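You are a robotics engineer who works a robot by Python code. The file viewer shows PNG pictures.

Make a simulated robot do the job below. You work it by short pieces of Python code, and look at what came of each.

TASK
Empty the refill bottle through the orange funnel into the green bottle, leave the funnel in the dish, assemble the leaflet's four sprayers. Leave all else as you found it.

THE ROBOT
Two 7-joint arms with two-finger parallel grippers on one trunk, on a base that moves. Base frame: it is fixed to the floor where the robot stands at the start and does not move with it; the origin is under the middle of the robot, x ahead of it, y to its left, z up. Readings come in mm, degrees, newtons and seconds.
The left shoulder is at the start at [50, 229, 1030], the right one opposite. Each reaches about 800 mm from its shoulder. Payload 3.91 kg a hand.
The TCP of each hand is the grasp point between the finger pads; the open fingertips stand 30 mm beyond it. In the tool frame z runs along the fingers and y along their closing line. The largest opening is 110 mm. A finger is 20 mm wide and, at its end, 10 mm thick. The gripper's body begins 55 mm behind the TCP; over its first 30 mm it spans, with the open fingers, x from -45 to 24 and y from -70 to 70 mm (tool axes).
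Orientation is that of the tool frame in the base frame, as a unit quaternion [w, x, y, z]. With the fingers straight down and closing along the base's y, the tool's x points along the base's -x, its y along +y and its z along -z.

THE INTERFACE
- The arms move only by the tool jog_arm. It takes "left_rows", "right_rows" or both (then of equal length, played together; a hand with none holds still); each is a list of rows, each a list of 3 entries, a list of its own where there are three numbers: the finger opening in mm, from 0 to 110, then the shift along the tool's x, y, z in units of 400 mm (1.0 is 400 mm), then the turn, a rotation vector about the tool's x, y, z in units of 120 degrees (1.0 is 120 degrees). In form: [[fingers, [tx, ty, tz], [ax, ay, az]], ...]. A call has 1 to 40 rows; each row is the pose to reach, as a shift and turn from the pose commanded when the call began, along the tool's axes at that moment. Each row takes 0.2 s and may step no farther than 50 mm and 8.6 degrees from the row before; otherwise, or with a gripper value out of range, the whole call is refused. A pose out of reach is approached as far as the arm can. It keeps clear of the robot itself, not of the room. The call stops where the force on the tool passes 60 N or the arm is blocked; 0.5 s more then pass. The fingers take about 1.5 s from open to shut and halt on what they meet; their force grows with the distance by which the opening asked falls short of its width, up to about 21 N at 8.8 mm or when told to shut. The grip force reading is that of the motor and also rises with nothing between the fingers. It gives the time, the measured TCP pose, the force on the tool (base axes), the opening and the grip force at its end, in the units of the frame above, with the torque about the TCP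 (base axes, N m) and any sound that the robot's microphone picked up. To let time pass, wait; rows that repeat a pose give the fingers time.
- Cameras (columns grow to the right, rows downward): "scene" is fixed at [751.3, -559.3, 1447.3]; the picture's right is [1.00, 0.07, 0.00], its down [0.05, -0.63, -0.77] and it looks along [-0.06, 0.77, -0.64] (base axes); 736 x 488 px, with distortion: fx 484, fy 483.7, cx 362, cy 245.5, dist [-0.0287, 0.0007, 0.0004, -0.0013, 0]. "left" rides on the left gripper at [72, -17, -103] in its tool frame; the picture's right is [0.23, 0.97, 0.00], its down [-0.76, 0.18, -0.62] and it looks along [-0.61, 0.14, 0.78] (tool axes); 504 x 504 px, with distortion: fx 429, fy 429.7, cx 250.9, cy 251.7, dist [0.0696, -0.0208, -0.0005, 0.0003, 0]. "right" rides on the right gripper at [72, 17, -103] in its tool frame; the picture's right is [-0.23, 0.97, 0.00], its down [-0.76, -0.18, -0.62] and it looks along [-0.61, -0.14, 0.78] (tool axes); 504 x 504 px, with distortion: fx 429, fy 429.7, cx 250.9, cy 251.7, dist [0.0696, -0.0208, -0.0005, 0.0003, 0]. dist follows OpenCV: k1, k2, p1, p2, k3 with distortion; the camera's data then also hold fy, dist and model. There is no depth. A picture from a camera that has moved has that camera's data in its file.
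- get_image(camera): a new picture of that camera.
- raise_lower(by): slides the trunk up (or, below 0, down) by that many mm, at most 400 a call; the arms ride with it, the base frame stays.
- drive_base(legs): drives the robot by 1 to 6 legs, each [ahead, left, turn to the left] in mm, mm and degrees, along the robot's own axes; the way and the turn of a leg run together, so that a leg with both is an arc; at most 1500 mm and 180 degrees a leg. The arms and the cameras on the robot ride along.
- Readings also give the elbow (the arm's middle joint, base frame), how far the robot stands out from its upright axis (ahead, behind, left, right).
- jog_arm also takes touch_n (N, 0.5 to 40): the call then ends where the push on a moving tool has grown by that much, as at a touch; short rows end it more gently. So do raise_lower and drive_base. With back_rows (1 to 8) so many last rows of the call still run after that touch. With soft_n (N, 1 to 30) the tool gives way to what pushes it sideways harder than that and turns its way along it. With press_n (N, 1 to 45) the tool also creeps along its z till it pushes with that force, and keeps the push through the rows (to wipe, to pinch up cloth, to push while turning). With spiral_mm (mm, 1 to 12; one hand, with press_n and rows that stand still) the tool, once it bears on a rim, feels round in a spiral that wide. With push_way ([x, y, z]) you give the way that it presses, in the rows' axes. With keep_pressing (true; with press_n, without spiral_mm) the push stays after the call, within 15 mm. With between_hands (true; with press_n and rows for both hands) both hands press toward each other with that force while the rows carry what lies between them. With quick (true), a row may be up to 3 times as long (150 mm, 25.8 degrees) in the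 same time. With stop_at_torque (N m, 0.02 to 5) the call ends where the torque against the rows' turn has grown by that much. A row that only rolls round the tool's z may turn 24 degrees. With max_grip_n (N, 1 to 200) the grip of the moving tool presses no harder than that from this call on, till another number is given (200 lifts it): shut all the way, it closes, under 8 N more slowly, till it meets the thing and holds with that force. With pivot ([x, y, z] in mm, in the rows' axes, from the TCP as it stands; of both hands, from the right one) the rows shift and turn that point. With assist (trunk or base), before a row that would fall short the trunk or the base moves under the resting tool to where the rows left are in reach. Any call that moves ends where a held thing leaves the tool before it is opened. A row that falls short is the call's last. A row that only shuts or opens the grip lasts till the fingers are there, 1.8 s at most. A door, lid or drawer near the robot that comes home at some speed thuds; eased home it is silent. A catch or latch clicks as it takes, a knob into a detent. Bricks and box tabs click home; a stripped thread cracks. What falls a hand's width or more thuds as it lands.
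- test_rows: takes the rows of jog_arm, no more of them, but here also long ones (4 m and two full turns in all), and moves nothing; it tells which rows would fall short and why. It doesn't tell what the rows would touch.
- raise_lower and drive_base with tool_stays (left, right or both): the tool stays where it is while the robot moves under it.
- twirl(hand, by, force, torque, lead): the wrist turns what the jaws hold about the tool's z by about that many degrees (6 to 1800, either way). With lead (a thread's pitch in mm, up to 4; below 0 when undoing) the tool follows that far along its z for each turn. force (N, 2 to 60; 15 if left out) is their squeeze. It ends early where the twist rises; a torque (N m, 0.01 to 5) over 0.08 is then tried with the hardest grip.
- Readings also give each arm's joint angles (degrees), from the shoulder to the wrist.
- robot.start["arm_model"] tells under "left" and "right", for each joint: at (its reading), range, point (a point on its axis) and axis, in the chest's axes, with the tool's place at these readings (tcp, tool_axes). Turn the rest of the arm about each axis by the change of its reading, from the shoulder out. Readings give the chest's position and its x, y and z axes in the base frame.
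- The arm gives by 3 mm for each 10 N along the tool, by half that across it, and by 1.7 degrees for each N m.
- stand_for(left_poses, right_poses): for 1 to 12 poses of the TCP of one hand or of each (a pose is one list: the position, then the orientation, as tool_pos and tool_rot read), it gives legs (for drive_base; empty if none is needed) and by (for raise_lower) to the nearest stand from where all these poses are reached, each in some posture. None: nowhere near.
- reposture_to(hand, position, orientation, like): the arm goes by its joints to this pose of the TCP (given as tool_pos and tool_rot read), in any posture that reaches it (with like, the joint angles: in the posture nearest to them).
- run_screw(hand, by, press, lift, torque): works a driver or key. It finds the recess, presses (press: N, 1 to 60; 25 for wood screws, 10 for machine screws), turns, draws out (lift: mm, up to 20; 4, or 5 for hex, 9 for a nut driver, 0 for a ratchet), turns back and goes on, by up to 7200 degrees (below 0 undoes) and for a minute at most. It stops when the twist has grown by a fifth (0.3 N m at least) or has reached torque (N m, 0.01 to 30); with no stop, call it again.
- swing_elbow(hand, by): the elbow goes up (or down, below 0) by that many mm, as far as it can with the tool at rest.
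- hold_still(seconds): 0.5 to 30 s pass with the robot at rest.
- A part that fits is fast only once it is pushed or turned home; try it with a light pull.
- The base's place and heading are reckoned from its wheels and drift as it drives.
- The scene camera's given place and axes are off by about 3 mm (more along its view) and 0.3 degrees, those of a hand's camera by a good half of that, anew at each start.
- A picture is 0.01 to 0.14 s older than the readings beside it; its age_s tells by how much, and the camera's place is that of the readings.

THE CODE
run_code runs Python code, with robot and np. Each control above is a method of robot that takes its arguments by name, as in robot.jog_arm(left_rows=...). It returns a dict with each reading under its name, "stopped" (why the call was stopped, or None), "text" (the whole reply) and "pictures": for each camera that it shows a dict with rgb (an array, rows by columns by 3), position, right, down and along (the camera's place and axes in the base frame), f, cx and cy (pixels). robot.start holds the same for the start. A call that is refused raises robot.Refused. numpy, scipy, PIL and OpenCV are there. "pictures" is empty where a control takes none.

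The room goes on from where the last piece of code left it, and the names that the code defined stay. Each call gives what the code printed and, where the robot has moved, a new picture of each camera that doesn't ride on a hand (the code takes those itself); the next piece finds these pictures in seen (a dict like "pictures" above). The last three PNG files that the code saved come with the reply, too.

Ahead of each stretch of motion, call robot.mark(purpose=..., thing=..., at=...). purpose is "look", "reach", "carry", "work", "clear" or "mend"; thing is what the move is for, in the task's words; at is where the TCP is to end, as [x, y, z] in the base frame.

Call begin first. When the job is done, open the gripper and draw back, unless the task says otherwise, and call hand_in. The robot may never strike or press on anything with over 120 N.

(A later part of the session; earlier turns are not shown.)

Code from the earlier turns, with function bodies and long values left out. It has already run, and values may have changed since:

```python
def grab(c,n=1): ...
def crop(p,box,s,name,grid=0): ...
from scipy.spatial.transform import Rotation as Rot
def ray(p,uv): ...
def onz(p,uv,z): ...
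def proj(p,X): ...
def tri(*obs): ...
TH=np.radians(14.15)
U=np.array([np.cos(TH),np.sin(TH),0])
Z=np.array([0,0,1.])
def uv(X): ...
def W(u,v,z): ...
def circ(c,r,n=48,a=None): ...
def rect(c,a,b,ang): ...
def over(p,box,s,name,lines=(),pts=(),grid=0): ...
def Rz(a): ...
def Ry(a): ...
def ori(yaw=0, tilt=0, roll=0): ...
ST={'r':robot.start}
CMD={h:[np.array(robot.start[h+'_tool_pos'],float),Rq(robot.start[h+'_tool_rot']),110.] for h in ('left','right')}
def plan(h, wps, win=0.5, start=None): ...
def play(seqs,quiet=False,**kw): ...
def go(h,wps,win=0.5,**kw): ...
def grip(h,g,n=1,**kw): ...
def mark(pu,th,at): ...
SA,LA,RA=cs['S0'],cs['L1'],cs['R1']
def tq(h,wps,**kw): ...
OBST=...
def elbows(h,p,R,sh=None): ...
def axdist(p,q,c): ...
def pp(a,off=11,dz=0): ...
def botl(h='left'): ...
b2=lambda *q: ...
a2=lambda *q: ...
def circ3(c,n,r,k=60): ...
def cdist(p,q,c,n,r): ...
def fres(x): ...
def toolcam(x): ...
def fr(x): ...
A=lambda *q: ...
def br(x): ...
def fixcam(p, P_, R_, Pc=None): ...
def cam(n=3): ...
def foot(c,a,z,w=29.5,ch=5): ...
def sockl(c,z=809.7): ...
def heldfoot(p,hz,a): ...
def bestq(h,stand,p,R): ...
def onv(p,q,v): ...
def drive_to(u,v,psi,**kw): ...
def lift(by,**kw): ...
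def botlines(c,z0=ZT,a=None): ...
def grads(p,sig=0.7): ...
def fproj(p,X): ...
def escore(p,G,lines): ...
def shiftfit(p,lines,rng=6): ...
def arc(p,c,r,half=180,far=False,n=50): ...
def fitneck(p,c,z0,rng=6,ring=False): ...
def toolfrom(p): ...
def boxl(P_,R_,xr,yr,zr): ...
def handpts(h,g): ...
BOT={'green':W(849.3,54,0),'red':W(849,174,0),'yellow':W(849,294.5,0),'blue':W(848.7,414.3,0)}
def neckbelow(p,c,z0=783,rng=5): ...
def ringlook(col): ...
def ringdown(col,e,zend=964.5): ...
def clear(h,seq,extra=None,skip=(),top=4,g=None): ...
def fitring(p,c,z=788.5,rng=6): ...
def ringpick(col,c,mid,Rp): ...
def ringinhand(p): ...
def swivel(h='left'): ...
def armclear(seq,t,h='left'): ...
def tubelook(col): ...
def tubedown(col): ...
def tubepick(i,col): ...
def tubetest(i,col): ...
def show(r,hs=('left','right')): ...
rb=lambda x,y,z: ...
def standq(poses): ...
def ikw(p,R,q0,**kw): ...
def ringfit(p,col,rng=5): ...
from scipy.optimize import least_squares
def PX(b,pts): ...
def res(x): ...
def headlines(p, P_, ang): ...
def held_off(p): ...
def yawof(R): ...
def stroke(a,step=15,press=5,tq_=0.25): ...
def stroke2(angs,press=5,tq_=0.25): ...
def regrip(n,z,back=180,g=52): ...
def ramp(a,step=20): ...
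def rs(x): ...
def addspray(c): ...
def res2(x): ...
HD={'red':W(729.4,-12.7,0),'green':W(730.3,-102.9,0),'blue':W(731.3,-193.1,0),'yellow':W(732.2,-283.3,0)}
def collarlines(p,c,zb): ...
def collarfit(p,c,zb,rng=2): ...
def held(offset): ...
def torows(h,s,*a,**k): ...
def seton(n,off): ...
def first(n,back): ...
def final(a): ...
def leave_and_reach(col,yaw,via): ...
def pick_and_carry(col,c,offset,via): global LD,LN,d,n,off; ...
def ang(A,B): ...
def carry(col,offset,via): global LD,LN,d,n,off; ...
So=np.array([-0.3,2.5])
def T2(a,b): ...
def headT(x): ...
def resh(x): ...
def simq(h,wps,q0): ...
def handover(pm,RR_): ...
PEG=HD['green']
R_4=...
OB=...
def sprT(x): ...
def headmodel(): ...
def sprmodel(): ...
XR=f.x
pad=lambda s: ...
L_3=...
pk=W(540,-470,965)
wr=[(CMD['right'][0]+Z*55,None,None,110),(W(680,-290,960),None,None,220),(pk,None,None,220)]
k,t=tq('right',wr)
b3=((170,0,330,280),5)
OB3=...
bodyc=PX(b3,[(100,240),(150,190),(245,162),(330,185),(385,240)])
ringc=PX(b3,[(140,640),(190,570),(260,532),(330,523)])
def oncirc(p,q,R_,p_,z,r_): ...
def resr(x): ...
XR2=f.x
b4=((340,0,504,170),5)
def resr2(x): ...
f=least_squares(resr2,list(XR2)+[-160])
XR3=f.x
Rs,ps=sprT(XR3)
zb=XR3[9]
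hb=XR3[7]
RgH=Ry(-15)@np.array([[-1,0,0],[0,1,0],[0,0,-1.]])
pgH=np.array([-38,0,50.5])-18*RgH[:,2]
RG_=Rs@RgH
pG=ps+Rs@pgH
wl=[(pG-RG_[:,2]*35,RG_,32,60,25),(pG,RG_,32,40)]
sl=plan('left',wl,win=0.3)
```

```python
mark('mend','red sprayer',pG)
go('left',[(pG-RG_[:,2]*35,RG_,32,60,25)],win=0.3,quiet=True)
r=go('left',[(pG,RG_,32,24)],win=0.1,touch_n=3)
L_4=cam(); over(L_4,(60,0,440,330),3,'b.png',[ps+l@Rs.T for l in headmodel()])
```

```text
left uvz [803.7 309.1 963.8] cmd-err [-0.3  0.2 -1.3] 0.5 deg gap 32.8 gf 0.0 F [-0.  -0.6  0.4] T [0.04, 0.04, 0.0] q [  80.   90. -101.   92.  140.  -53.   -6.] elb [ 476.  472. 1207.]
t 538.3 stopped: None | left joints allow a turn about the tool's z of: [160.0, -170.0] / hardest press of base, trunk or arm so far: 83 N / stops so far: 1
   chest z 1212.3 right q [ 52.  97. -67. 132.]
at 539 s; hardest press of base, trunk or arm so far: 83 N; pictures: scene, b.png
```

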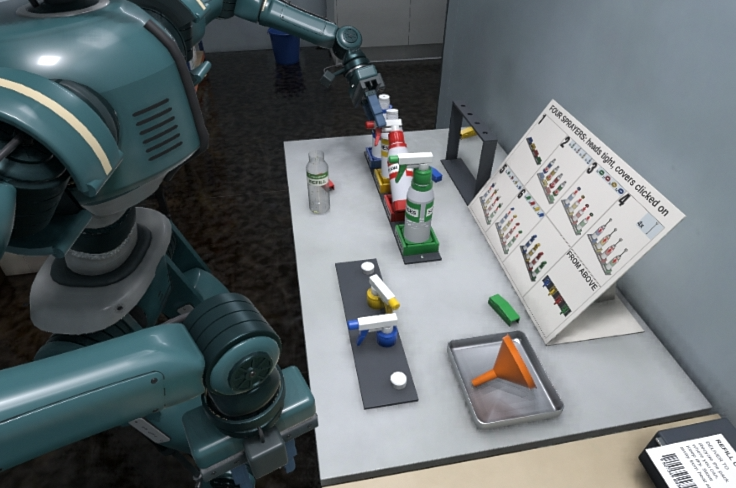

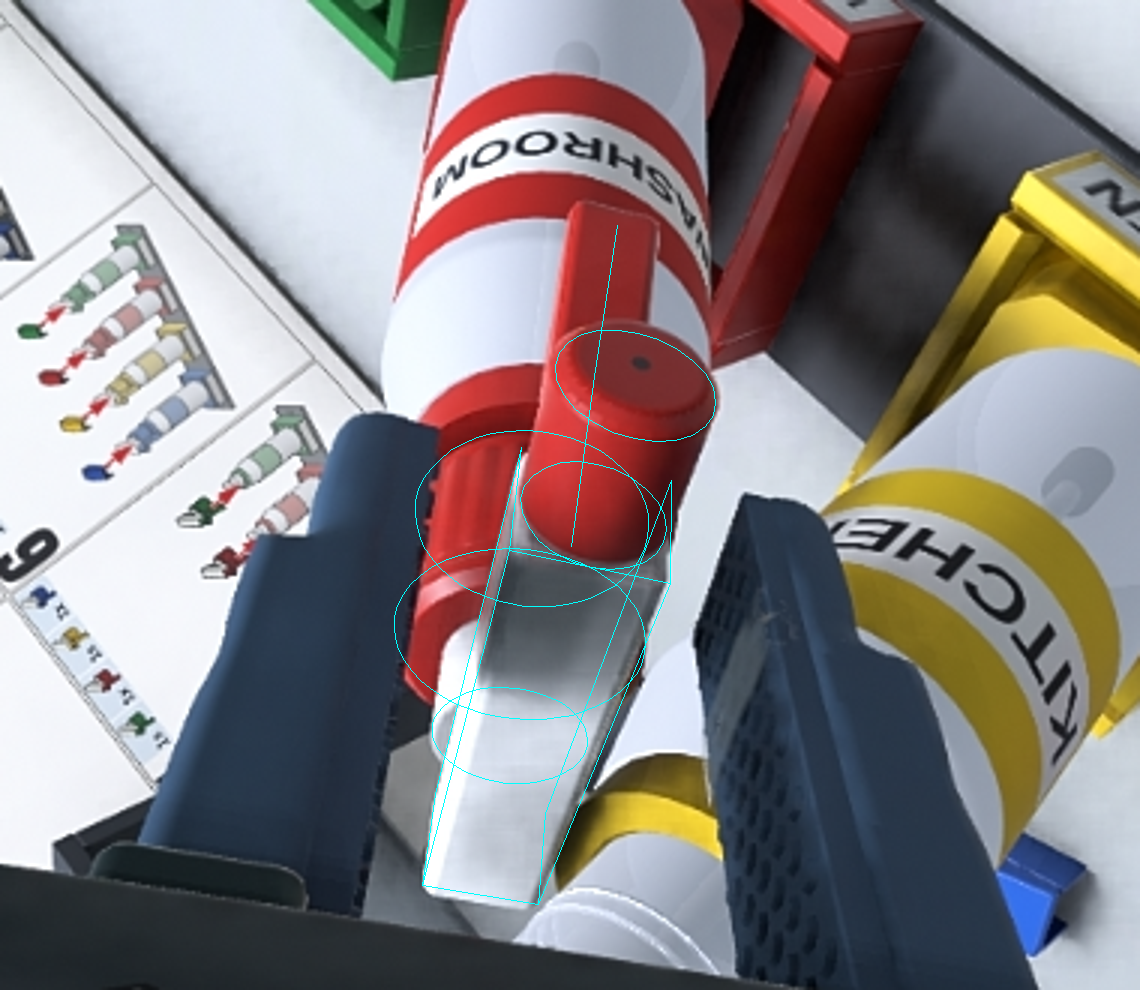

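```python
mark('mend','red sprayer',W(804,180,1054))
grip('left',0)
P0,R0t=CMD['left'][0].copy(),CMD['left'][1].copy()
RtH=Rs.T@R0t; ptH=Rs.T@(P0-ps); eH=np.array([0,-hb,zb]); e0=ps+Rs@eH
Rup=Rz(np.degrees(TH)+1.5); e1=W(846.5,180.3,829)+Rup@np.array([0,-hb,0]); rv=Rot.from_matrix(Rup@Rs.T).as_rotvec()
def sprpose(t):
    R_=Rot.from_rotvec(rv*t).as_matrix()@Rs; e=e0+(e1-e0)*t**2+Z*4*np.sin(np.pi*min(1,t)**.6); p_=e-R_@eH; return p_+R_@ptH,R_@RtH
wl=[(*sprpose(t),None,v) for t,v in [(.08,30),(.16,35),(.24,35),(.32,40),(.45,70),(.6,80),(.75,80),(.9,70),(1,50)]]
sl=plan('left',wl,win=0.3); k,t=tq('left',wl); print(k,t[:300],uv(sl[-1][0]))
if 'short' not in t and 13<ST['r']['left_finger_gap']<17:
    r=play({'left':sl})
    L_5=cam(); Rs5=L_5['R']@RtH.T; ps5=L_5['P']-Rs5@ptH
    over(L_5,(60,0,440,330),3,'b.png',[ps5+l@Rs5.T for l in headmodel()+[circ(-Z*13,21.5),circ(-Z*45,27.3)]])
    S=grab('scene',8); over(S,(340,60,470,270),6,'a.png',[])
```

```text
left uvz [803.7 309.2 964.2] cmd-err [-0.4  0.3 -0.9] 0.5 deg gap 15.1 gf 21.1 F [-0.1 -0.7 -0.1] T [-0.04, 0.02, -0.01] q [  80.   90. -101.   91.  141.  -53.   -6.] elb [ 476.  472. 1207.]
t 539.7 stopped: None | left joints allow a turn about the tool's z of: [160.0, -170.0] / hardest press of base, trunk or arm so far: 83 N / stops so far: 1
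   chest z 1212.3 right q [ 52.  97. -67. 132.]
19 every row is in reach [ 803.9  179.2 1054.3]
left uvz [ 804.   179.  1053.9] cmd-err [ 0.2 -0.2 -0.4] 0.4 deg gap 15.0 gf 20.6 F [-0.7 -0.3 -0.7] T [-0.04, 0.01, 0.05] q [ 95.  70. -91. 118.  81. -85.  61.] elb [ 585.  424. 1224.]
t 543.9 stopped: None | left joints allow a turn about the tool's z of: [230.0, -110.0] / hardest press of base, trunk or arm so far: 83 N / stops so far: 1
   chest z 1212.4 right q [ 52.  97. -68. 132.]
at 546 s; hardest press of base, trunk or arm so far: 83 N; pictures: scene, b.png, a.png
```

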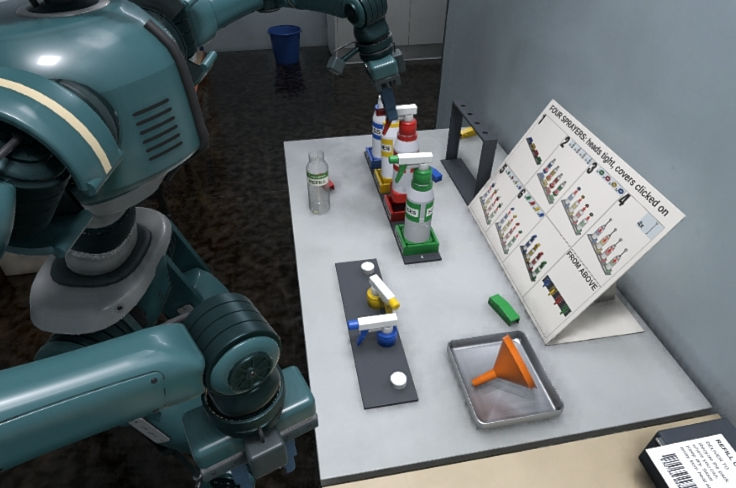

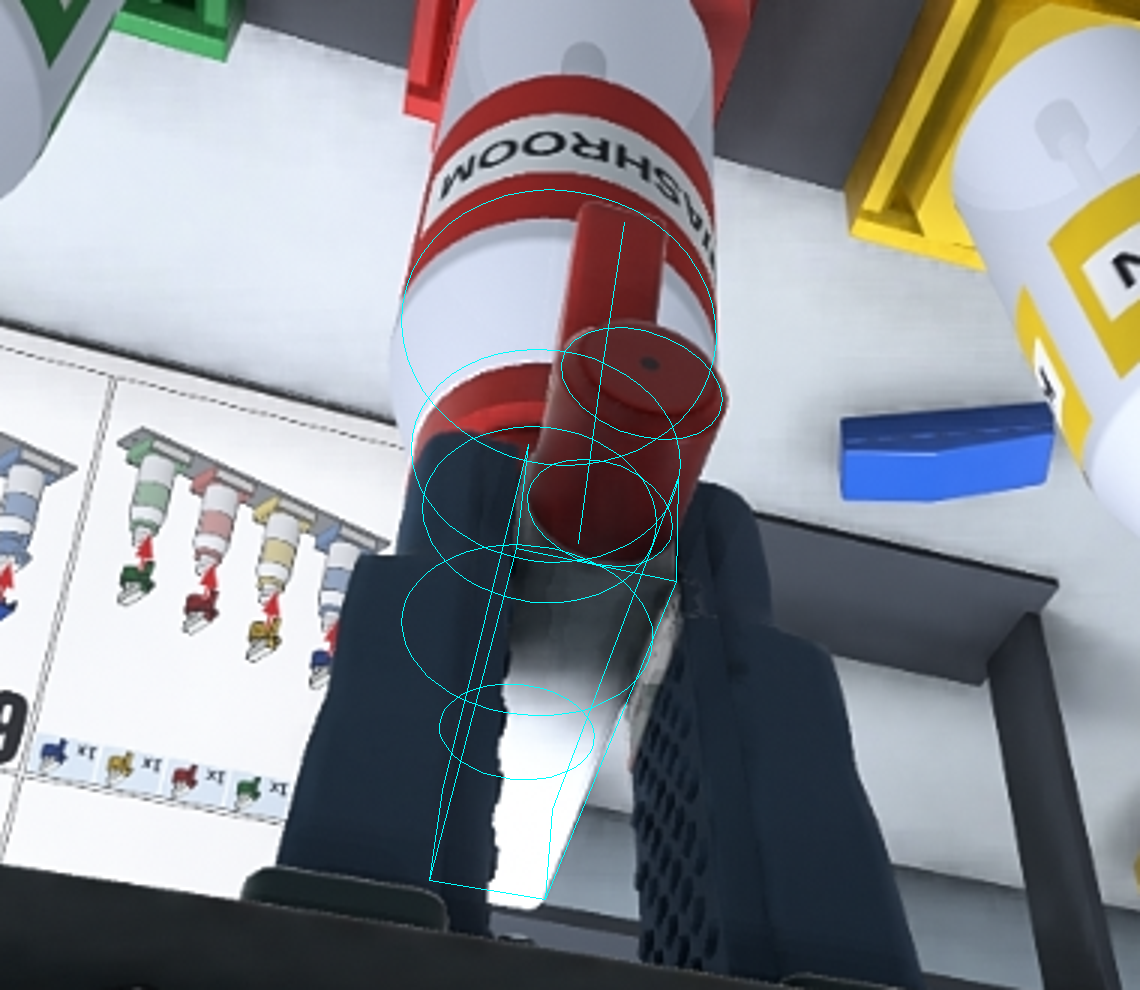

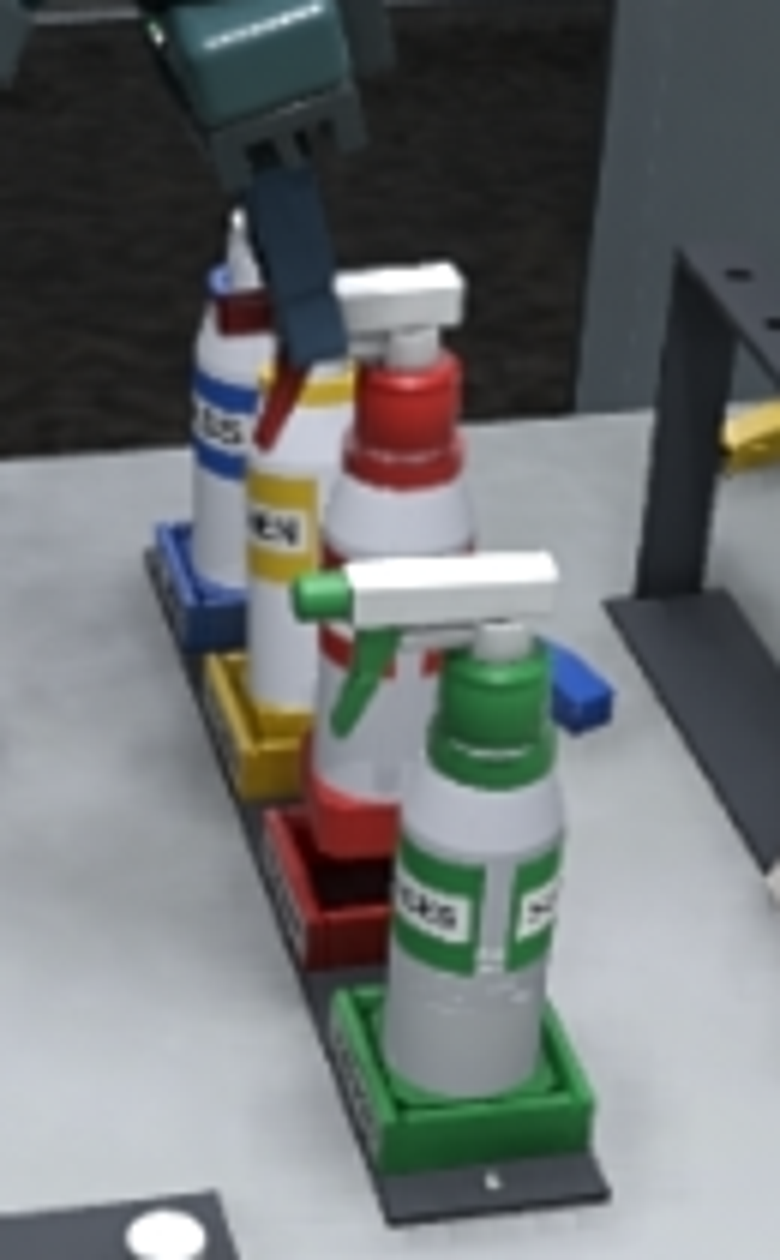

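```python
def octo(z,h=30.8,c=24.7): return np.array([[h,c,z],[c,h,z],[-c,h,z],[-h,c,z],[-h,-c,z],[-c,-h,z],[c,-h,z],[h,-c,z],[h,c,z]],float)
SB=dict(SA); SB['cx']=SA['cx']+So[0]; SB['cy']=SA['cy']+So[1]; SB['rgb']=S['rgb']
L=[ps5+l@Rs5.T for l in [octo(zb),octo(XR3[6])]]
over(SB,(365,150,440,235),12,'a.png',L+[rect(W(846.5,180.3,810),78,78,14.75),rect(W(847.5,60,810),78,78,14.75),rect(W(845.5,300.3,810),78,78,14.75)])
over(L_5,(100,0,504,130),3,'b.png',L+[rect(W(846.5,180.3,810),78,78,14.75),rect(W(847.5,60,810),78,78,14.75),rect(W(845.5,300.3,810),78,78,14.75)])
print(uv(ps5+Rs5[:,2]*zb),uv(Rs5[:,2]*100))
```

```text
[845.2 179.7 828. ] [  0.5   0.4 100. ]
at 546 s; hardest press of base, trunk or arm so far: 83 N; pictures: a.png, b.png
```

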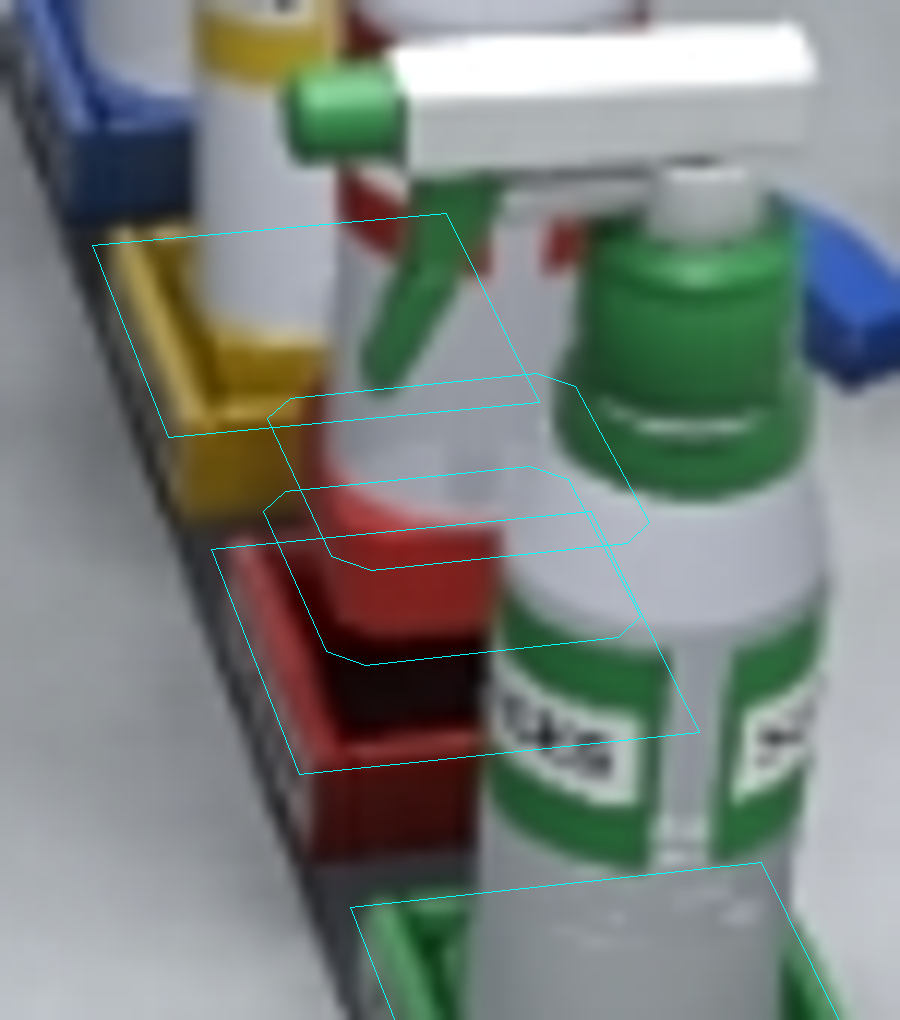

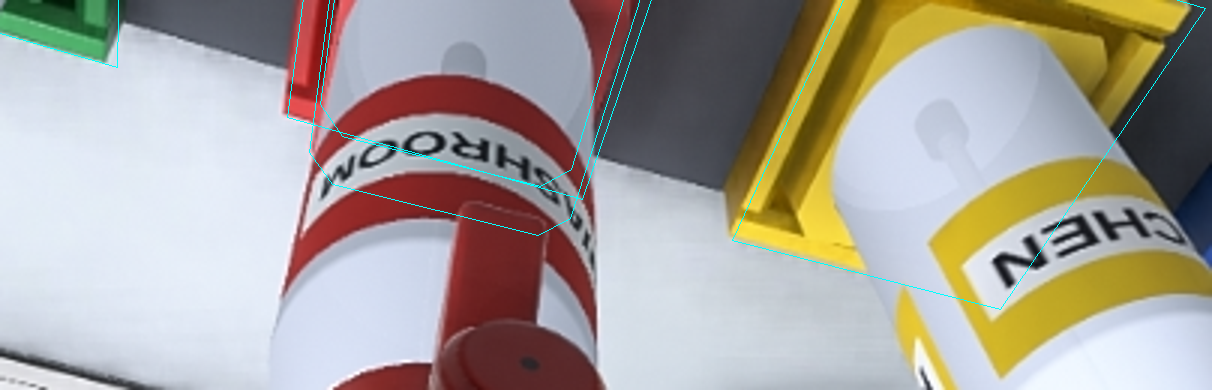

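```python
t=CMD['left'][0]+W(2.3,-.4,0)
mark('mend','red sprayer',t-Z*42)
go('left',[(t-Z*10,None,None,40)],win=0.2,quiet=True)
r=go('left',[(t-Z*50,None,None,20)],win=0.1,touch_n=3)
L_6=cam(); Rs6=L_6['R']@RtH.T; ps6=L_6['P']-Rs6@ptH; print('collar mouth',uv(ps6))
over(L_6,(60,0,504,330),3,'b.png',[ps6+l@Rs6.T for l in headmodel()+[circ(-Z*13,21.5)]])
S=grab('scene',8); over(S,(340,60,470,270),6,'a.png',[])
```

```text
left uvz [ 805.7  179.1 1028.7] cmd-err [-0.4  0.3 24.4] 0.8 deg gap 15.0 gf 21.2 F [-0.6 -0.4  0.5] T [-0.06, 0.18, 0.01] q [ 92.  69. -92. 118.  78. -82.  61.] elb [ 587.  423. 1215.]
t 549.2 stopped: stopped in row 6 (left hand): the force on the tool changed by as much as was asked; the commanded pose now lies on the row's line, as far along as the tool got | left joints allow a turn about the tool's z of: [230.0, -110.0] / hardest press of base, trunk or arm so far: 83 N / stops so far: 1 / stopped in row 6 (left hand): the force on the tool changed by as much as was asked; the commanded pose now lies on the row's line, as far along as the tool got
   chest z 1212.4 right q [ 52.  97. -68. 132.]
collar mouth [848.  180.1 960.5]
at 552 s; hardest press of base, trunk or arm so far: 83 N; pictures: scene, b.png, a.png
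```

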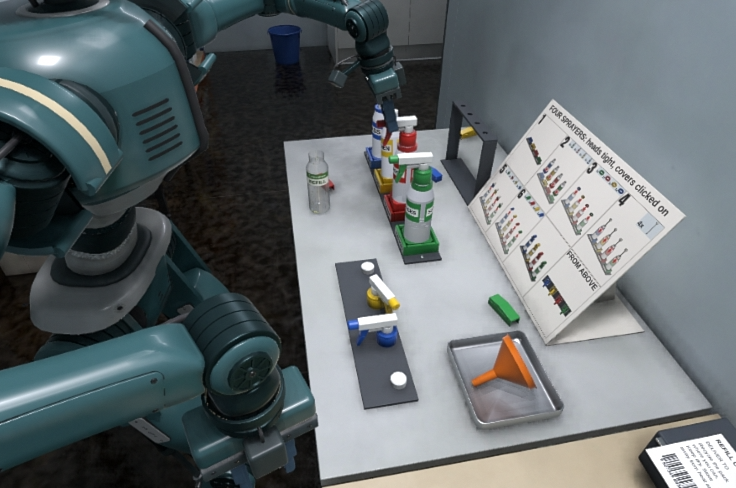

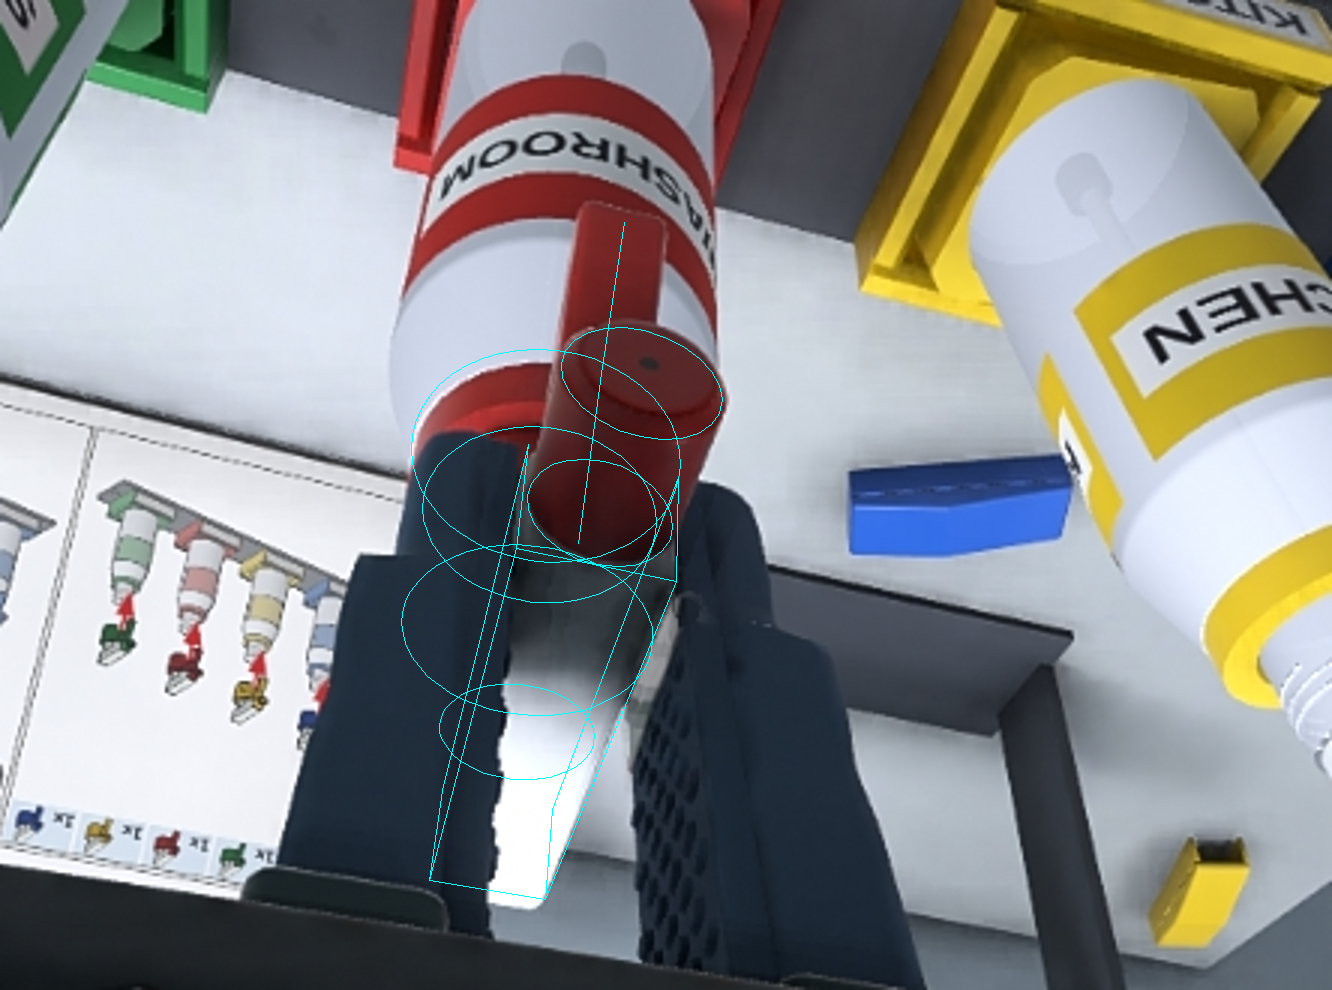

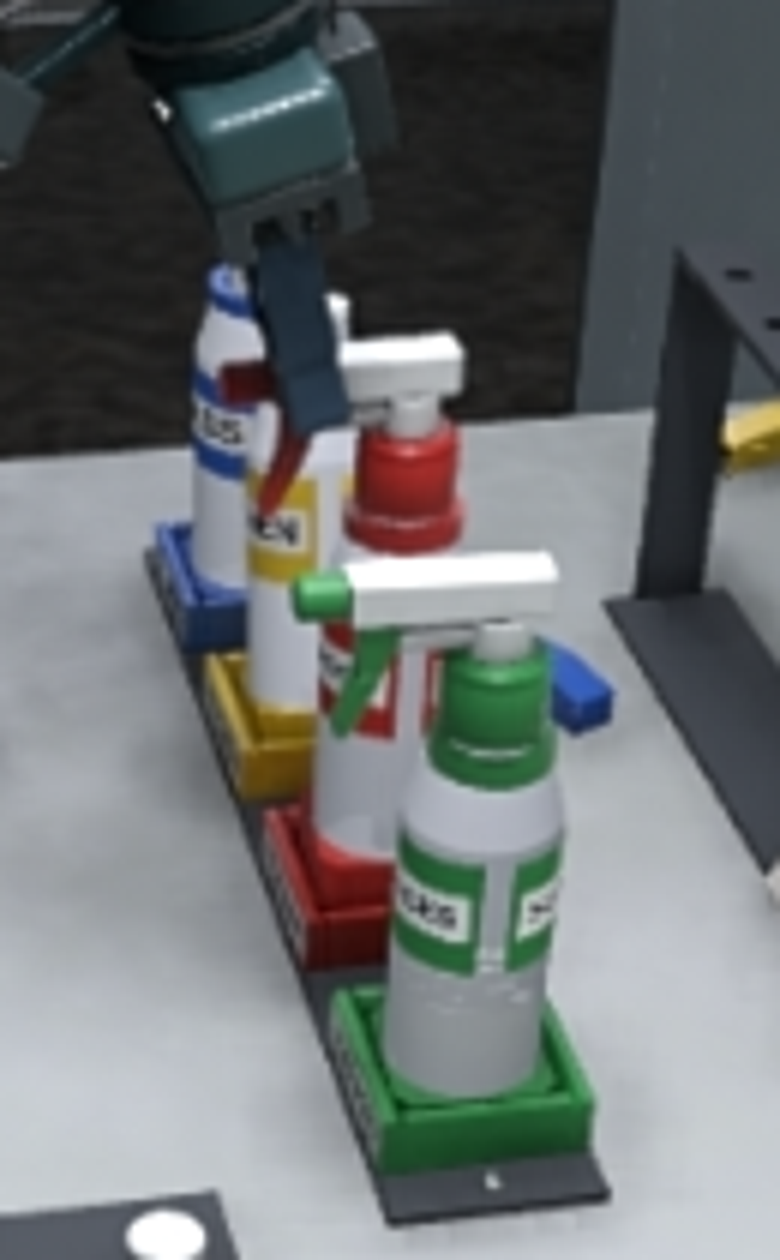

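```python
t=CMD['left'][0]+W(-2.2,0,0)
r=go('left',[(t,None,None,10),(t-Z*21,None,None,18)],win=0.1,touch_n=4)
L_6=cam(); Rs6=L_6['R']@RtH.T; ps6=L_6['P']-Rs6@ptH; print('collar mouth',uv(ps6))
over(L_6,(60,0,504,330),3,'b.png',[ps6+l@Rs6.T for l in headmodel()+[circ(-Z*13,21.5)]])
S=grab('scene',8); over(S,(340,60,470,270),6,'a.png',[])
```

```text
left uvz [ 804.5  178.6 1010.3] cmd-err [ 0.9 -0.5  2.6] 0.7 deg gap 15.0 gf 21.6 F [-0.7 -0.3 -0.3] T [-0.04, 0.02, -0.05] q [ 90.  69. -93. 119.  75. -80.  63.] elb [ 588.  424. 1210.]
t 557.3 stopped: stopped in row 8 (left hand): the force on the tool changed by as much as was asked; the commanded pose now lies on the row's line, as far along as the tool got | left joints allow a turn about the tool's z of: [230.0, -110.0] / hardest press of base, trunk or arm so far: 83 N / stops so far: 1 / stopped in row 8 (left hand): the force on the tool changed by as much as was asked; the commanded pose now lies on the row's line, as far along as the tool got
   chest z 1212.4 right q [ 52.  97. -68. 132.]
collar mouth [847.  180.  942.2]
at 560 s; hardest press of base, trunk or arm so far: 83 N; pictures: scene, b.png, a.png
```

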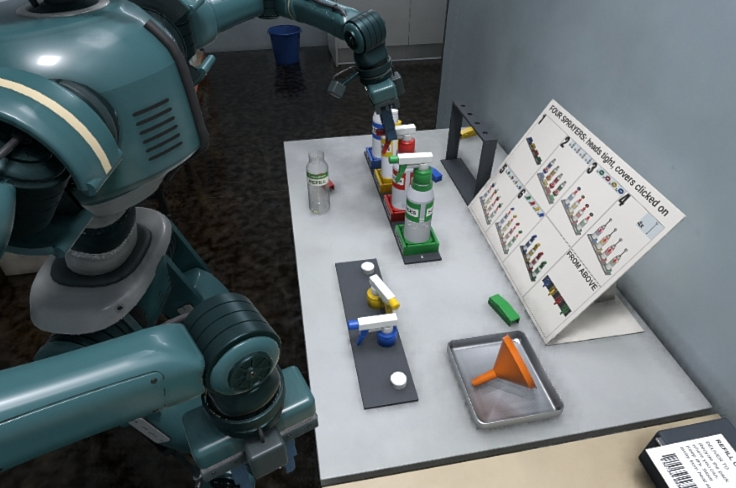

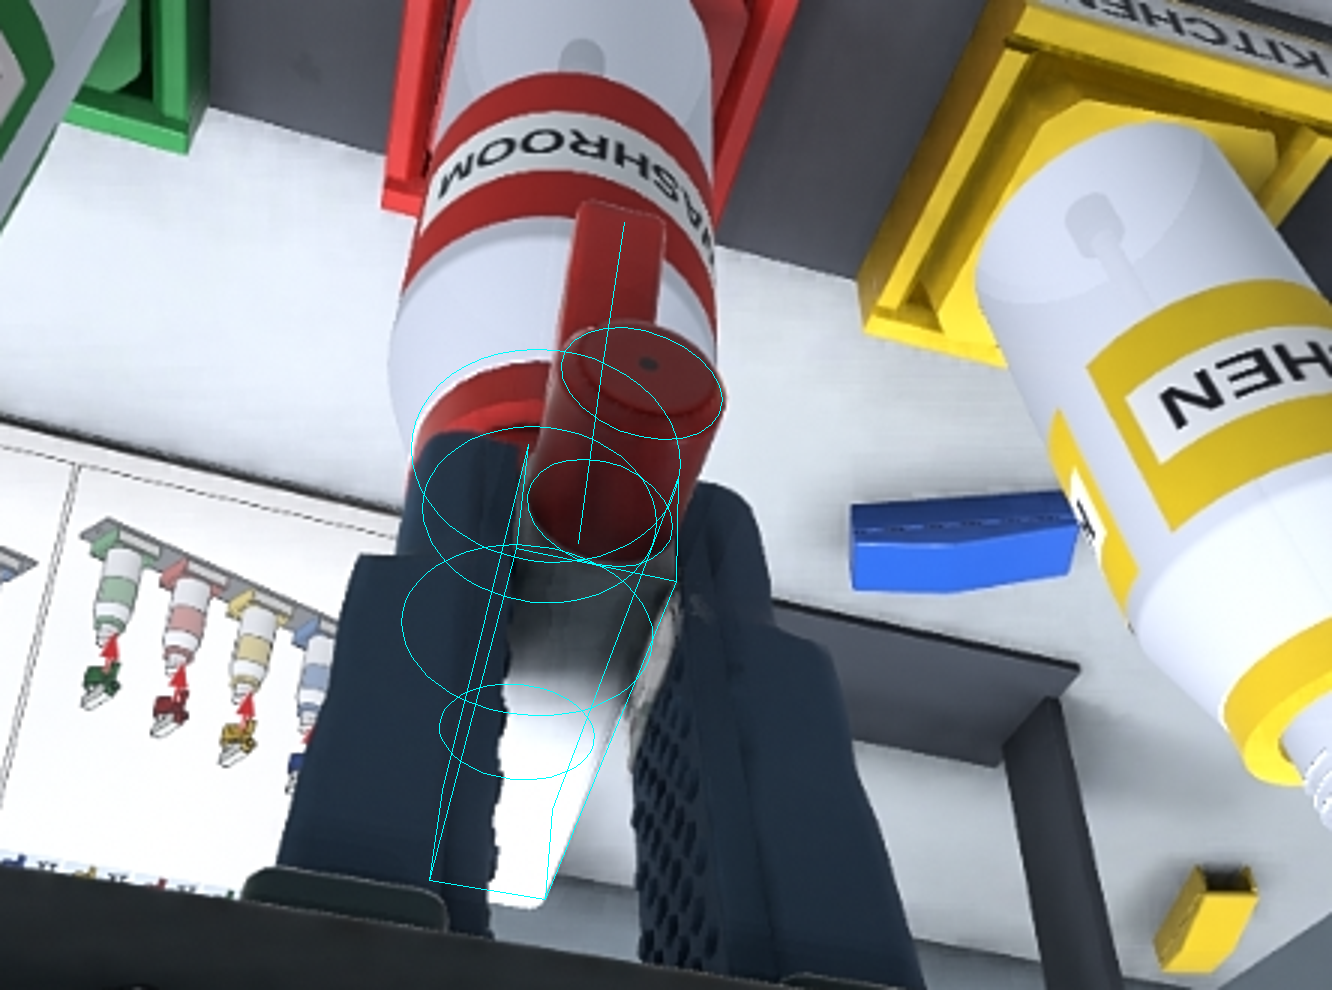

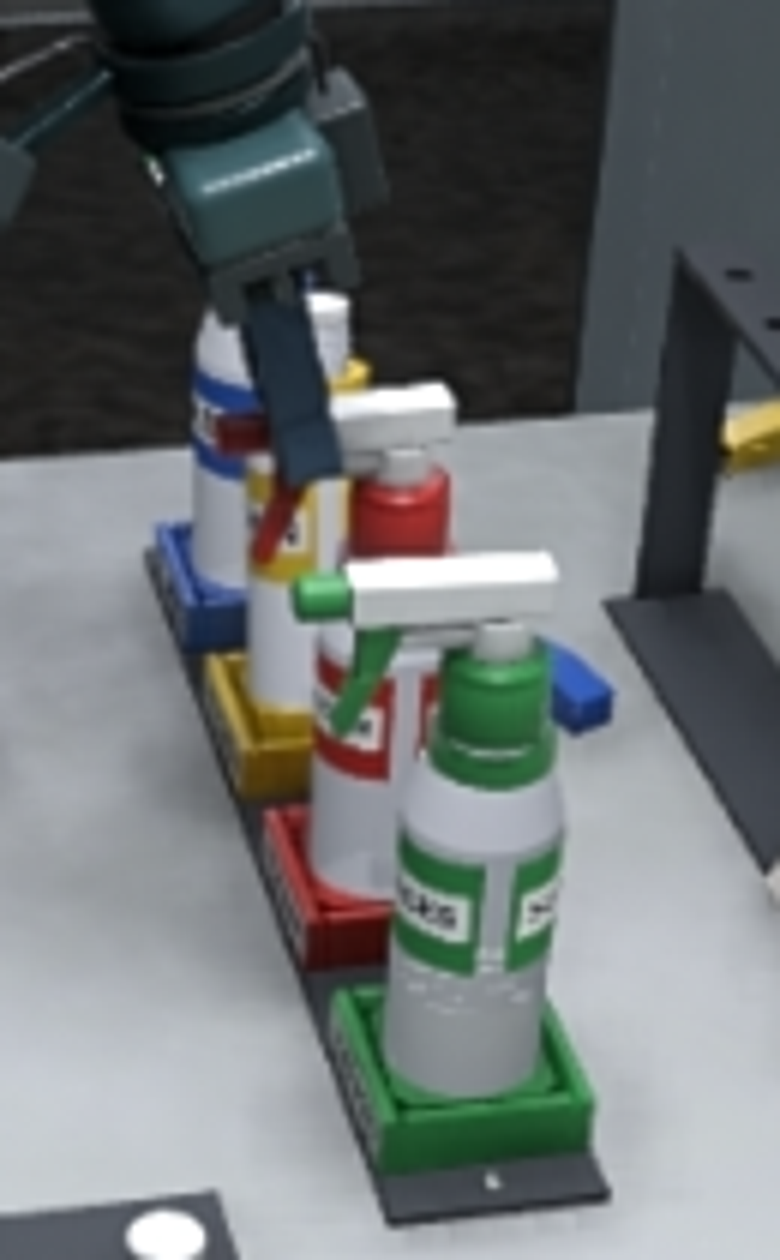

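```python
BOT['red']=W(847,180,0); addspray('red'); OBST['redH']=OBST['redH'][:5]+(1006,); OBST['red']=('c',847,180,28,928); OBST['redN']=('c',847,180,22,972)
def Rtab(ax,deg): return Rot.from_rotvec(np.radians(deg)*np.array(ax)).as_matrix()
RY0=Rtab(U,-10.5)@ori(0.6); ay=Rtab(U,-9)@Z; fl=W(848.8,330,969)
p0,R0t,_=CMD['left']
wl=[(p0-R0t[:,2]*48,None,None,110),(W(830,290,1050),RY0,42,130),(fl+ay*55,RY0,42,110),(fl+ay*42,RY0,42,50)]
sl=plan('left',wl,start=[p0,R0t,34]); m=clear('left',sl[3:],top=4); k,t=tq('left',wl); print(t[:200])
if 'short' not in t and m>5:
    mark('mend','yellow bottle',fl+ay*10)
    grip('left',34,quiet=True); go('left',wl)
    L_7=cam(); Ry_=Rtab(U,-9)
    over(L_7,(100,0,400,330),3,'b.png',[fl+circ(Z*z,r_)@Ry_.T for z,r_ in [(0,13.7),(-26,21.5),(-35.5,21.5)]])
```

```text
clear [('yellowF', (13, 10, [-5.0, 27.0, 25.0])), ('redH', (17, 0, [5.0, -27.0, 25.0])), ('yellowN', (32, 10, [-5.0, 27.0, 25.0])), ('blueF', (43, 10, [5.0, 27.0, 25.0]))]
every row is in reach
left uvz [ 849.9  337.4 1010. ] cmd-err [ 1.1  0.8 -0.5] 0.3 deg gap 41.8 gf 0.0 F [-0.3  0.2  0. ] T [-0.01, 0.03, -0.05] q [ 86.  75. -87.  82.  99. -86.  17.] elb [ 557.  438. 1207.]
t 566.9 stopped: None | left joints allow a turn about the tool's z of: [190.0, -150.0] / hardest press of base, trunk or arm so far: 83 N / stops so far: 1
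   chest z 1212.4 right q [ 52.  97. -68. 132.]
at 567 s; hardest press of base, trunk or arm so far: 83 N; pictures: scene, b.png
```

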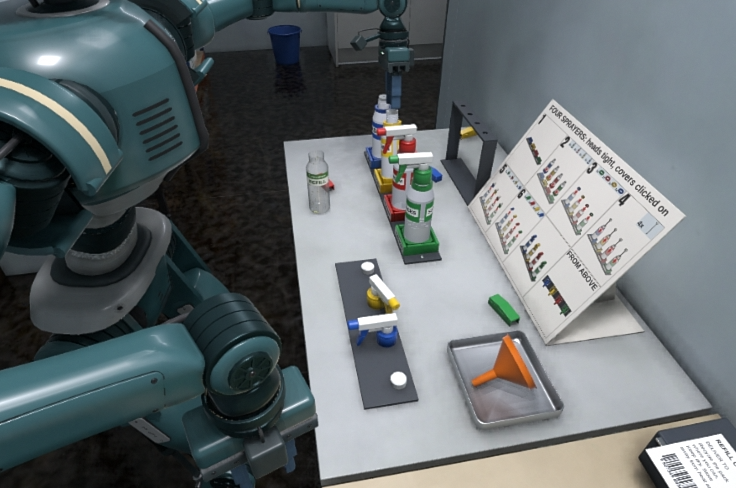

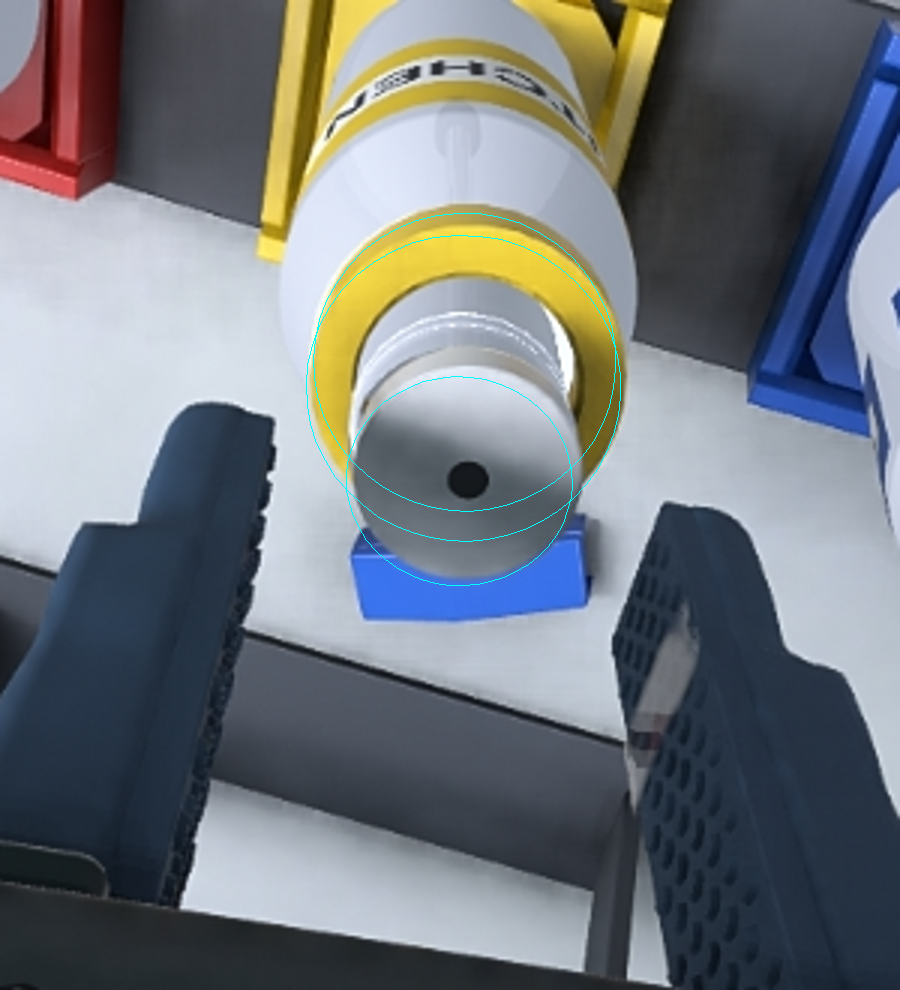

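```python
go('left',[(fl+ay*12+W(-1,.5,0),RY0,34,60)],win=0.2,quiet=True)
RY1=Rtab(U,-1.5)@ori(0.6)
r=go('left',[(W(846.5,299.5,980),RY1,34,20,8)],win=0.2,touch_n=8)
L_8=cam(); n=W(846,300,0); d=ringfit(L_8,'yellow',3)
over(L_8,(100,0,400,330),3,'b.png',[circ(BOT['yellow']+d+Z*z,r_) for z,r_ in [(967.5,13.7),(941.5,21.5),(932,21.5)]]); print(uv(BOT['yellow']+d))
S=grab('scene',8); over(S,(340,60,470,270),6,'a.png',[])
```

```text
left uvz [846.7 299.6 980.8] cmd-err [0.2 0.1 0.8] 0.1 deg gap 33.8 gf 0.0 F [-0.3 -0.8 -0.1] T [-0.02, -0.03, 0.0] q [ 84.  71. -90.  90.  89. -83.  29.] elb [ 575.  430. 1203.]
t 574.2 stopped: None | left joints allow a turn about the tool's z of: [200.0, -140.0] / hardest press of base, trunk or arm so far: 83 N / stops so far: 1
   chest z 1216.6 right q [ 52.  96. -68. 132.]
yellow ring shift [ 0.3 -2.5  0. ] 5.43
[846.9 296.9   0. ]
at 576 s; hardest press of base, trunk or arm so far: 83 N; pictures: scene, b.png, a.png
```

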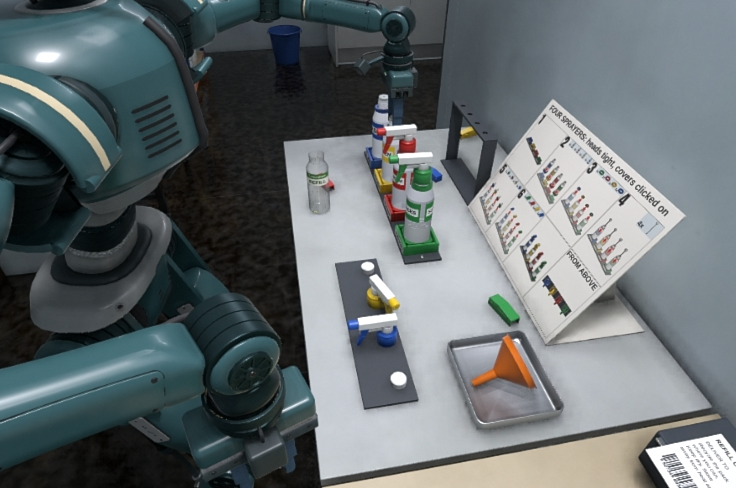

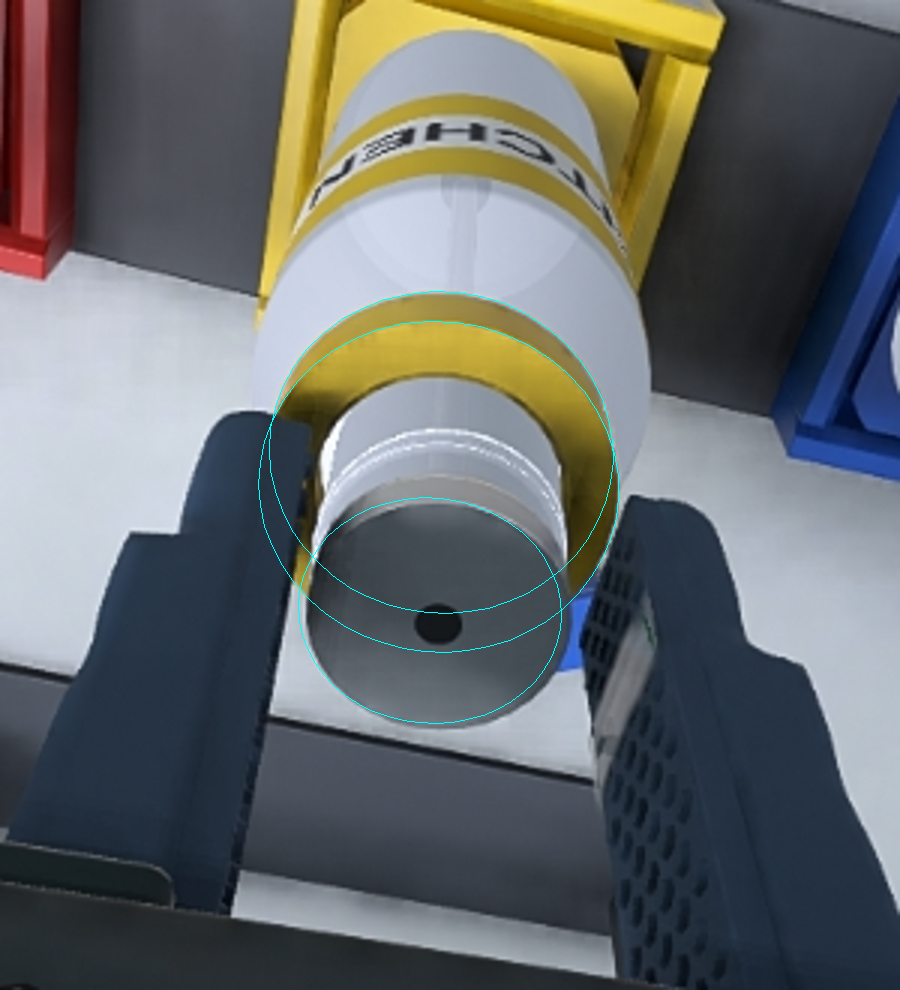

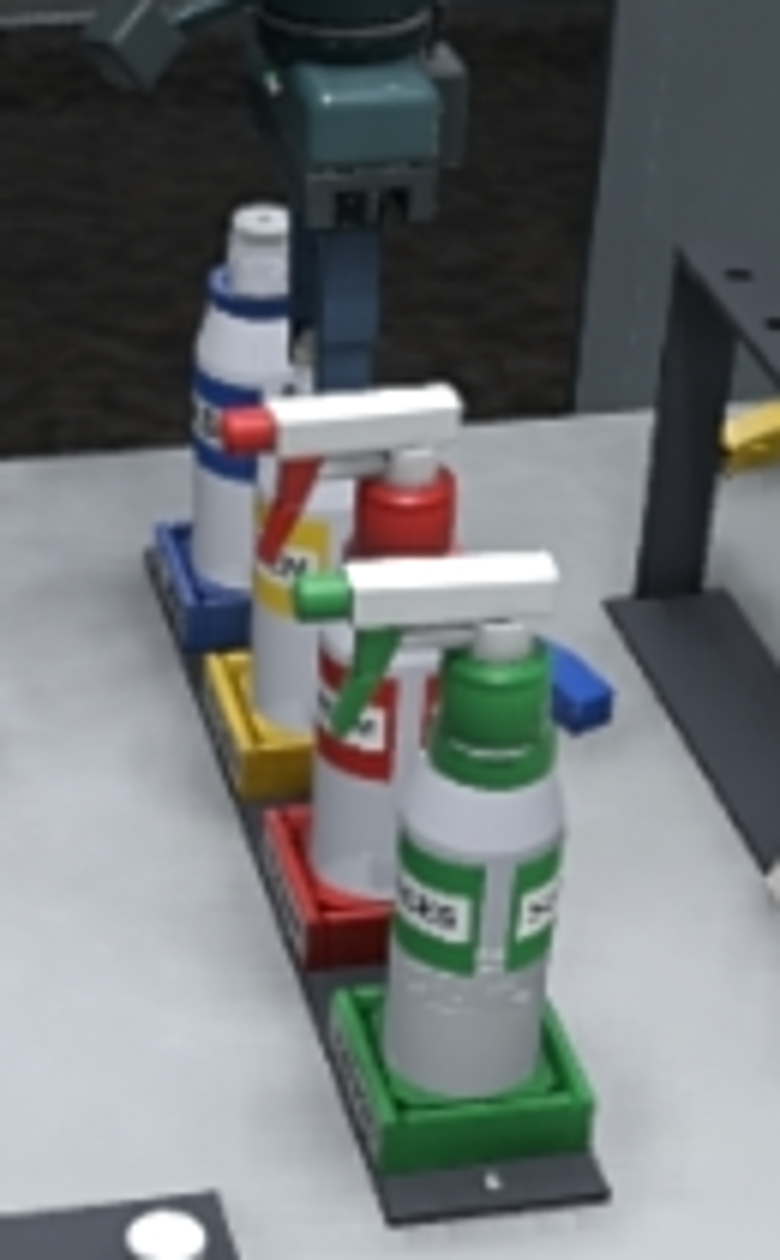

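```python
BOT['yellow']=W(847.1,297.8,0); OBST.pop('yellowF'); OBST['yellowN']=('c',847,298,22,968); OBST['yellow']=('c',847,298,28,928)
HD['yellow']=PEG.copy(); R_=ori(-58)
p0=np.r_[CMD['left'][0][:2],0]
wp=[(p0+Z*1035,ori(0),None,130),(W(760,230,1062),ori(-12),None,200),(W(715,0,1040),ori(-45),None,220),(PEG+Z*905,R_,None,200),(PEG+Z*834,R_,None,130),(PEG+Z*822,R_,None,45)]
seq=plan('left',wp,start=[CMD['left'][0],CMD['left'][1],52]); m=clear('left',seq[2:],skip=('hdyellow','table'),top=5); m2=armclear(seq,swivel()+10); k,t=tq('left',wp); print(k,t[:200],swivel())
if 'short' not in t and m>10 and m2>15:
    mark('reach','yellow spray head',PEG+Z*822)
    grip('left',52,quiet=True); go('left',wp)
    LD=cam(); c=collarfit(LD,PEG,786.5,3)
    over(LD,(100,0,400,330),3,'b.png',collarlines(LD,c,786.5)+[c+Z*786.5+l@Rz(np.degrees(TH)+110).T for l in headmodel()[3:7]])
```

```text
clear [('yellowN', (24, 0, [-5.0, 32.0, 25.0])), ('redH', (24, 3, [-5.0, -32.0, 25.0])), ('greenH', (30, 8, [-5.0, 32.0, 25.0])), ('hdblue', (44, 19, [-19.0, -55.0, -60.0])), ('redN', (61, 1, [-5.0, -32.0, 25.0]))]
arm clear at swivel 97 (36, 'greenH', 21, 45, array([ 694.,  186., 1090.]))
22 every row is in reach 87.11788593939072
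left uvz [ 730.8 -103.5  821.4] cmd-err [ 0.5 -0.6 -0.6] 0.4 deg gap 52.0 gf 0.0 F [ 0.  -0.6  0. ] T [-0.02, -0.05, 0.02] q [  72.   15. -104.   89.   72.  -72.   30.] elb [ 703.  180. 1112.]
t 585.0 stopped: None | left joints allow a turn about the tool's z of: [200.0, -180.0] / hardest press of base, trunk or arm so far: 83 N / stops so far: 1
   chest z 1212.0 right q [ 50.  97. -66. 132.]
collar [ 731.9 -101.9] rel tool [1.5 0.9] 2.77
at 586 s; hardest press of base, trunk or arm so far: 83 N; pictures: scene, b.png
```

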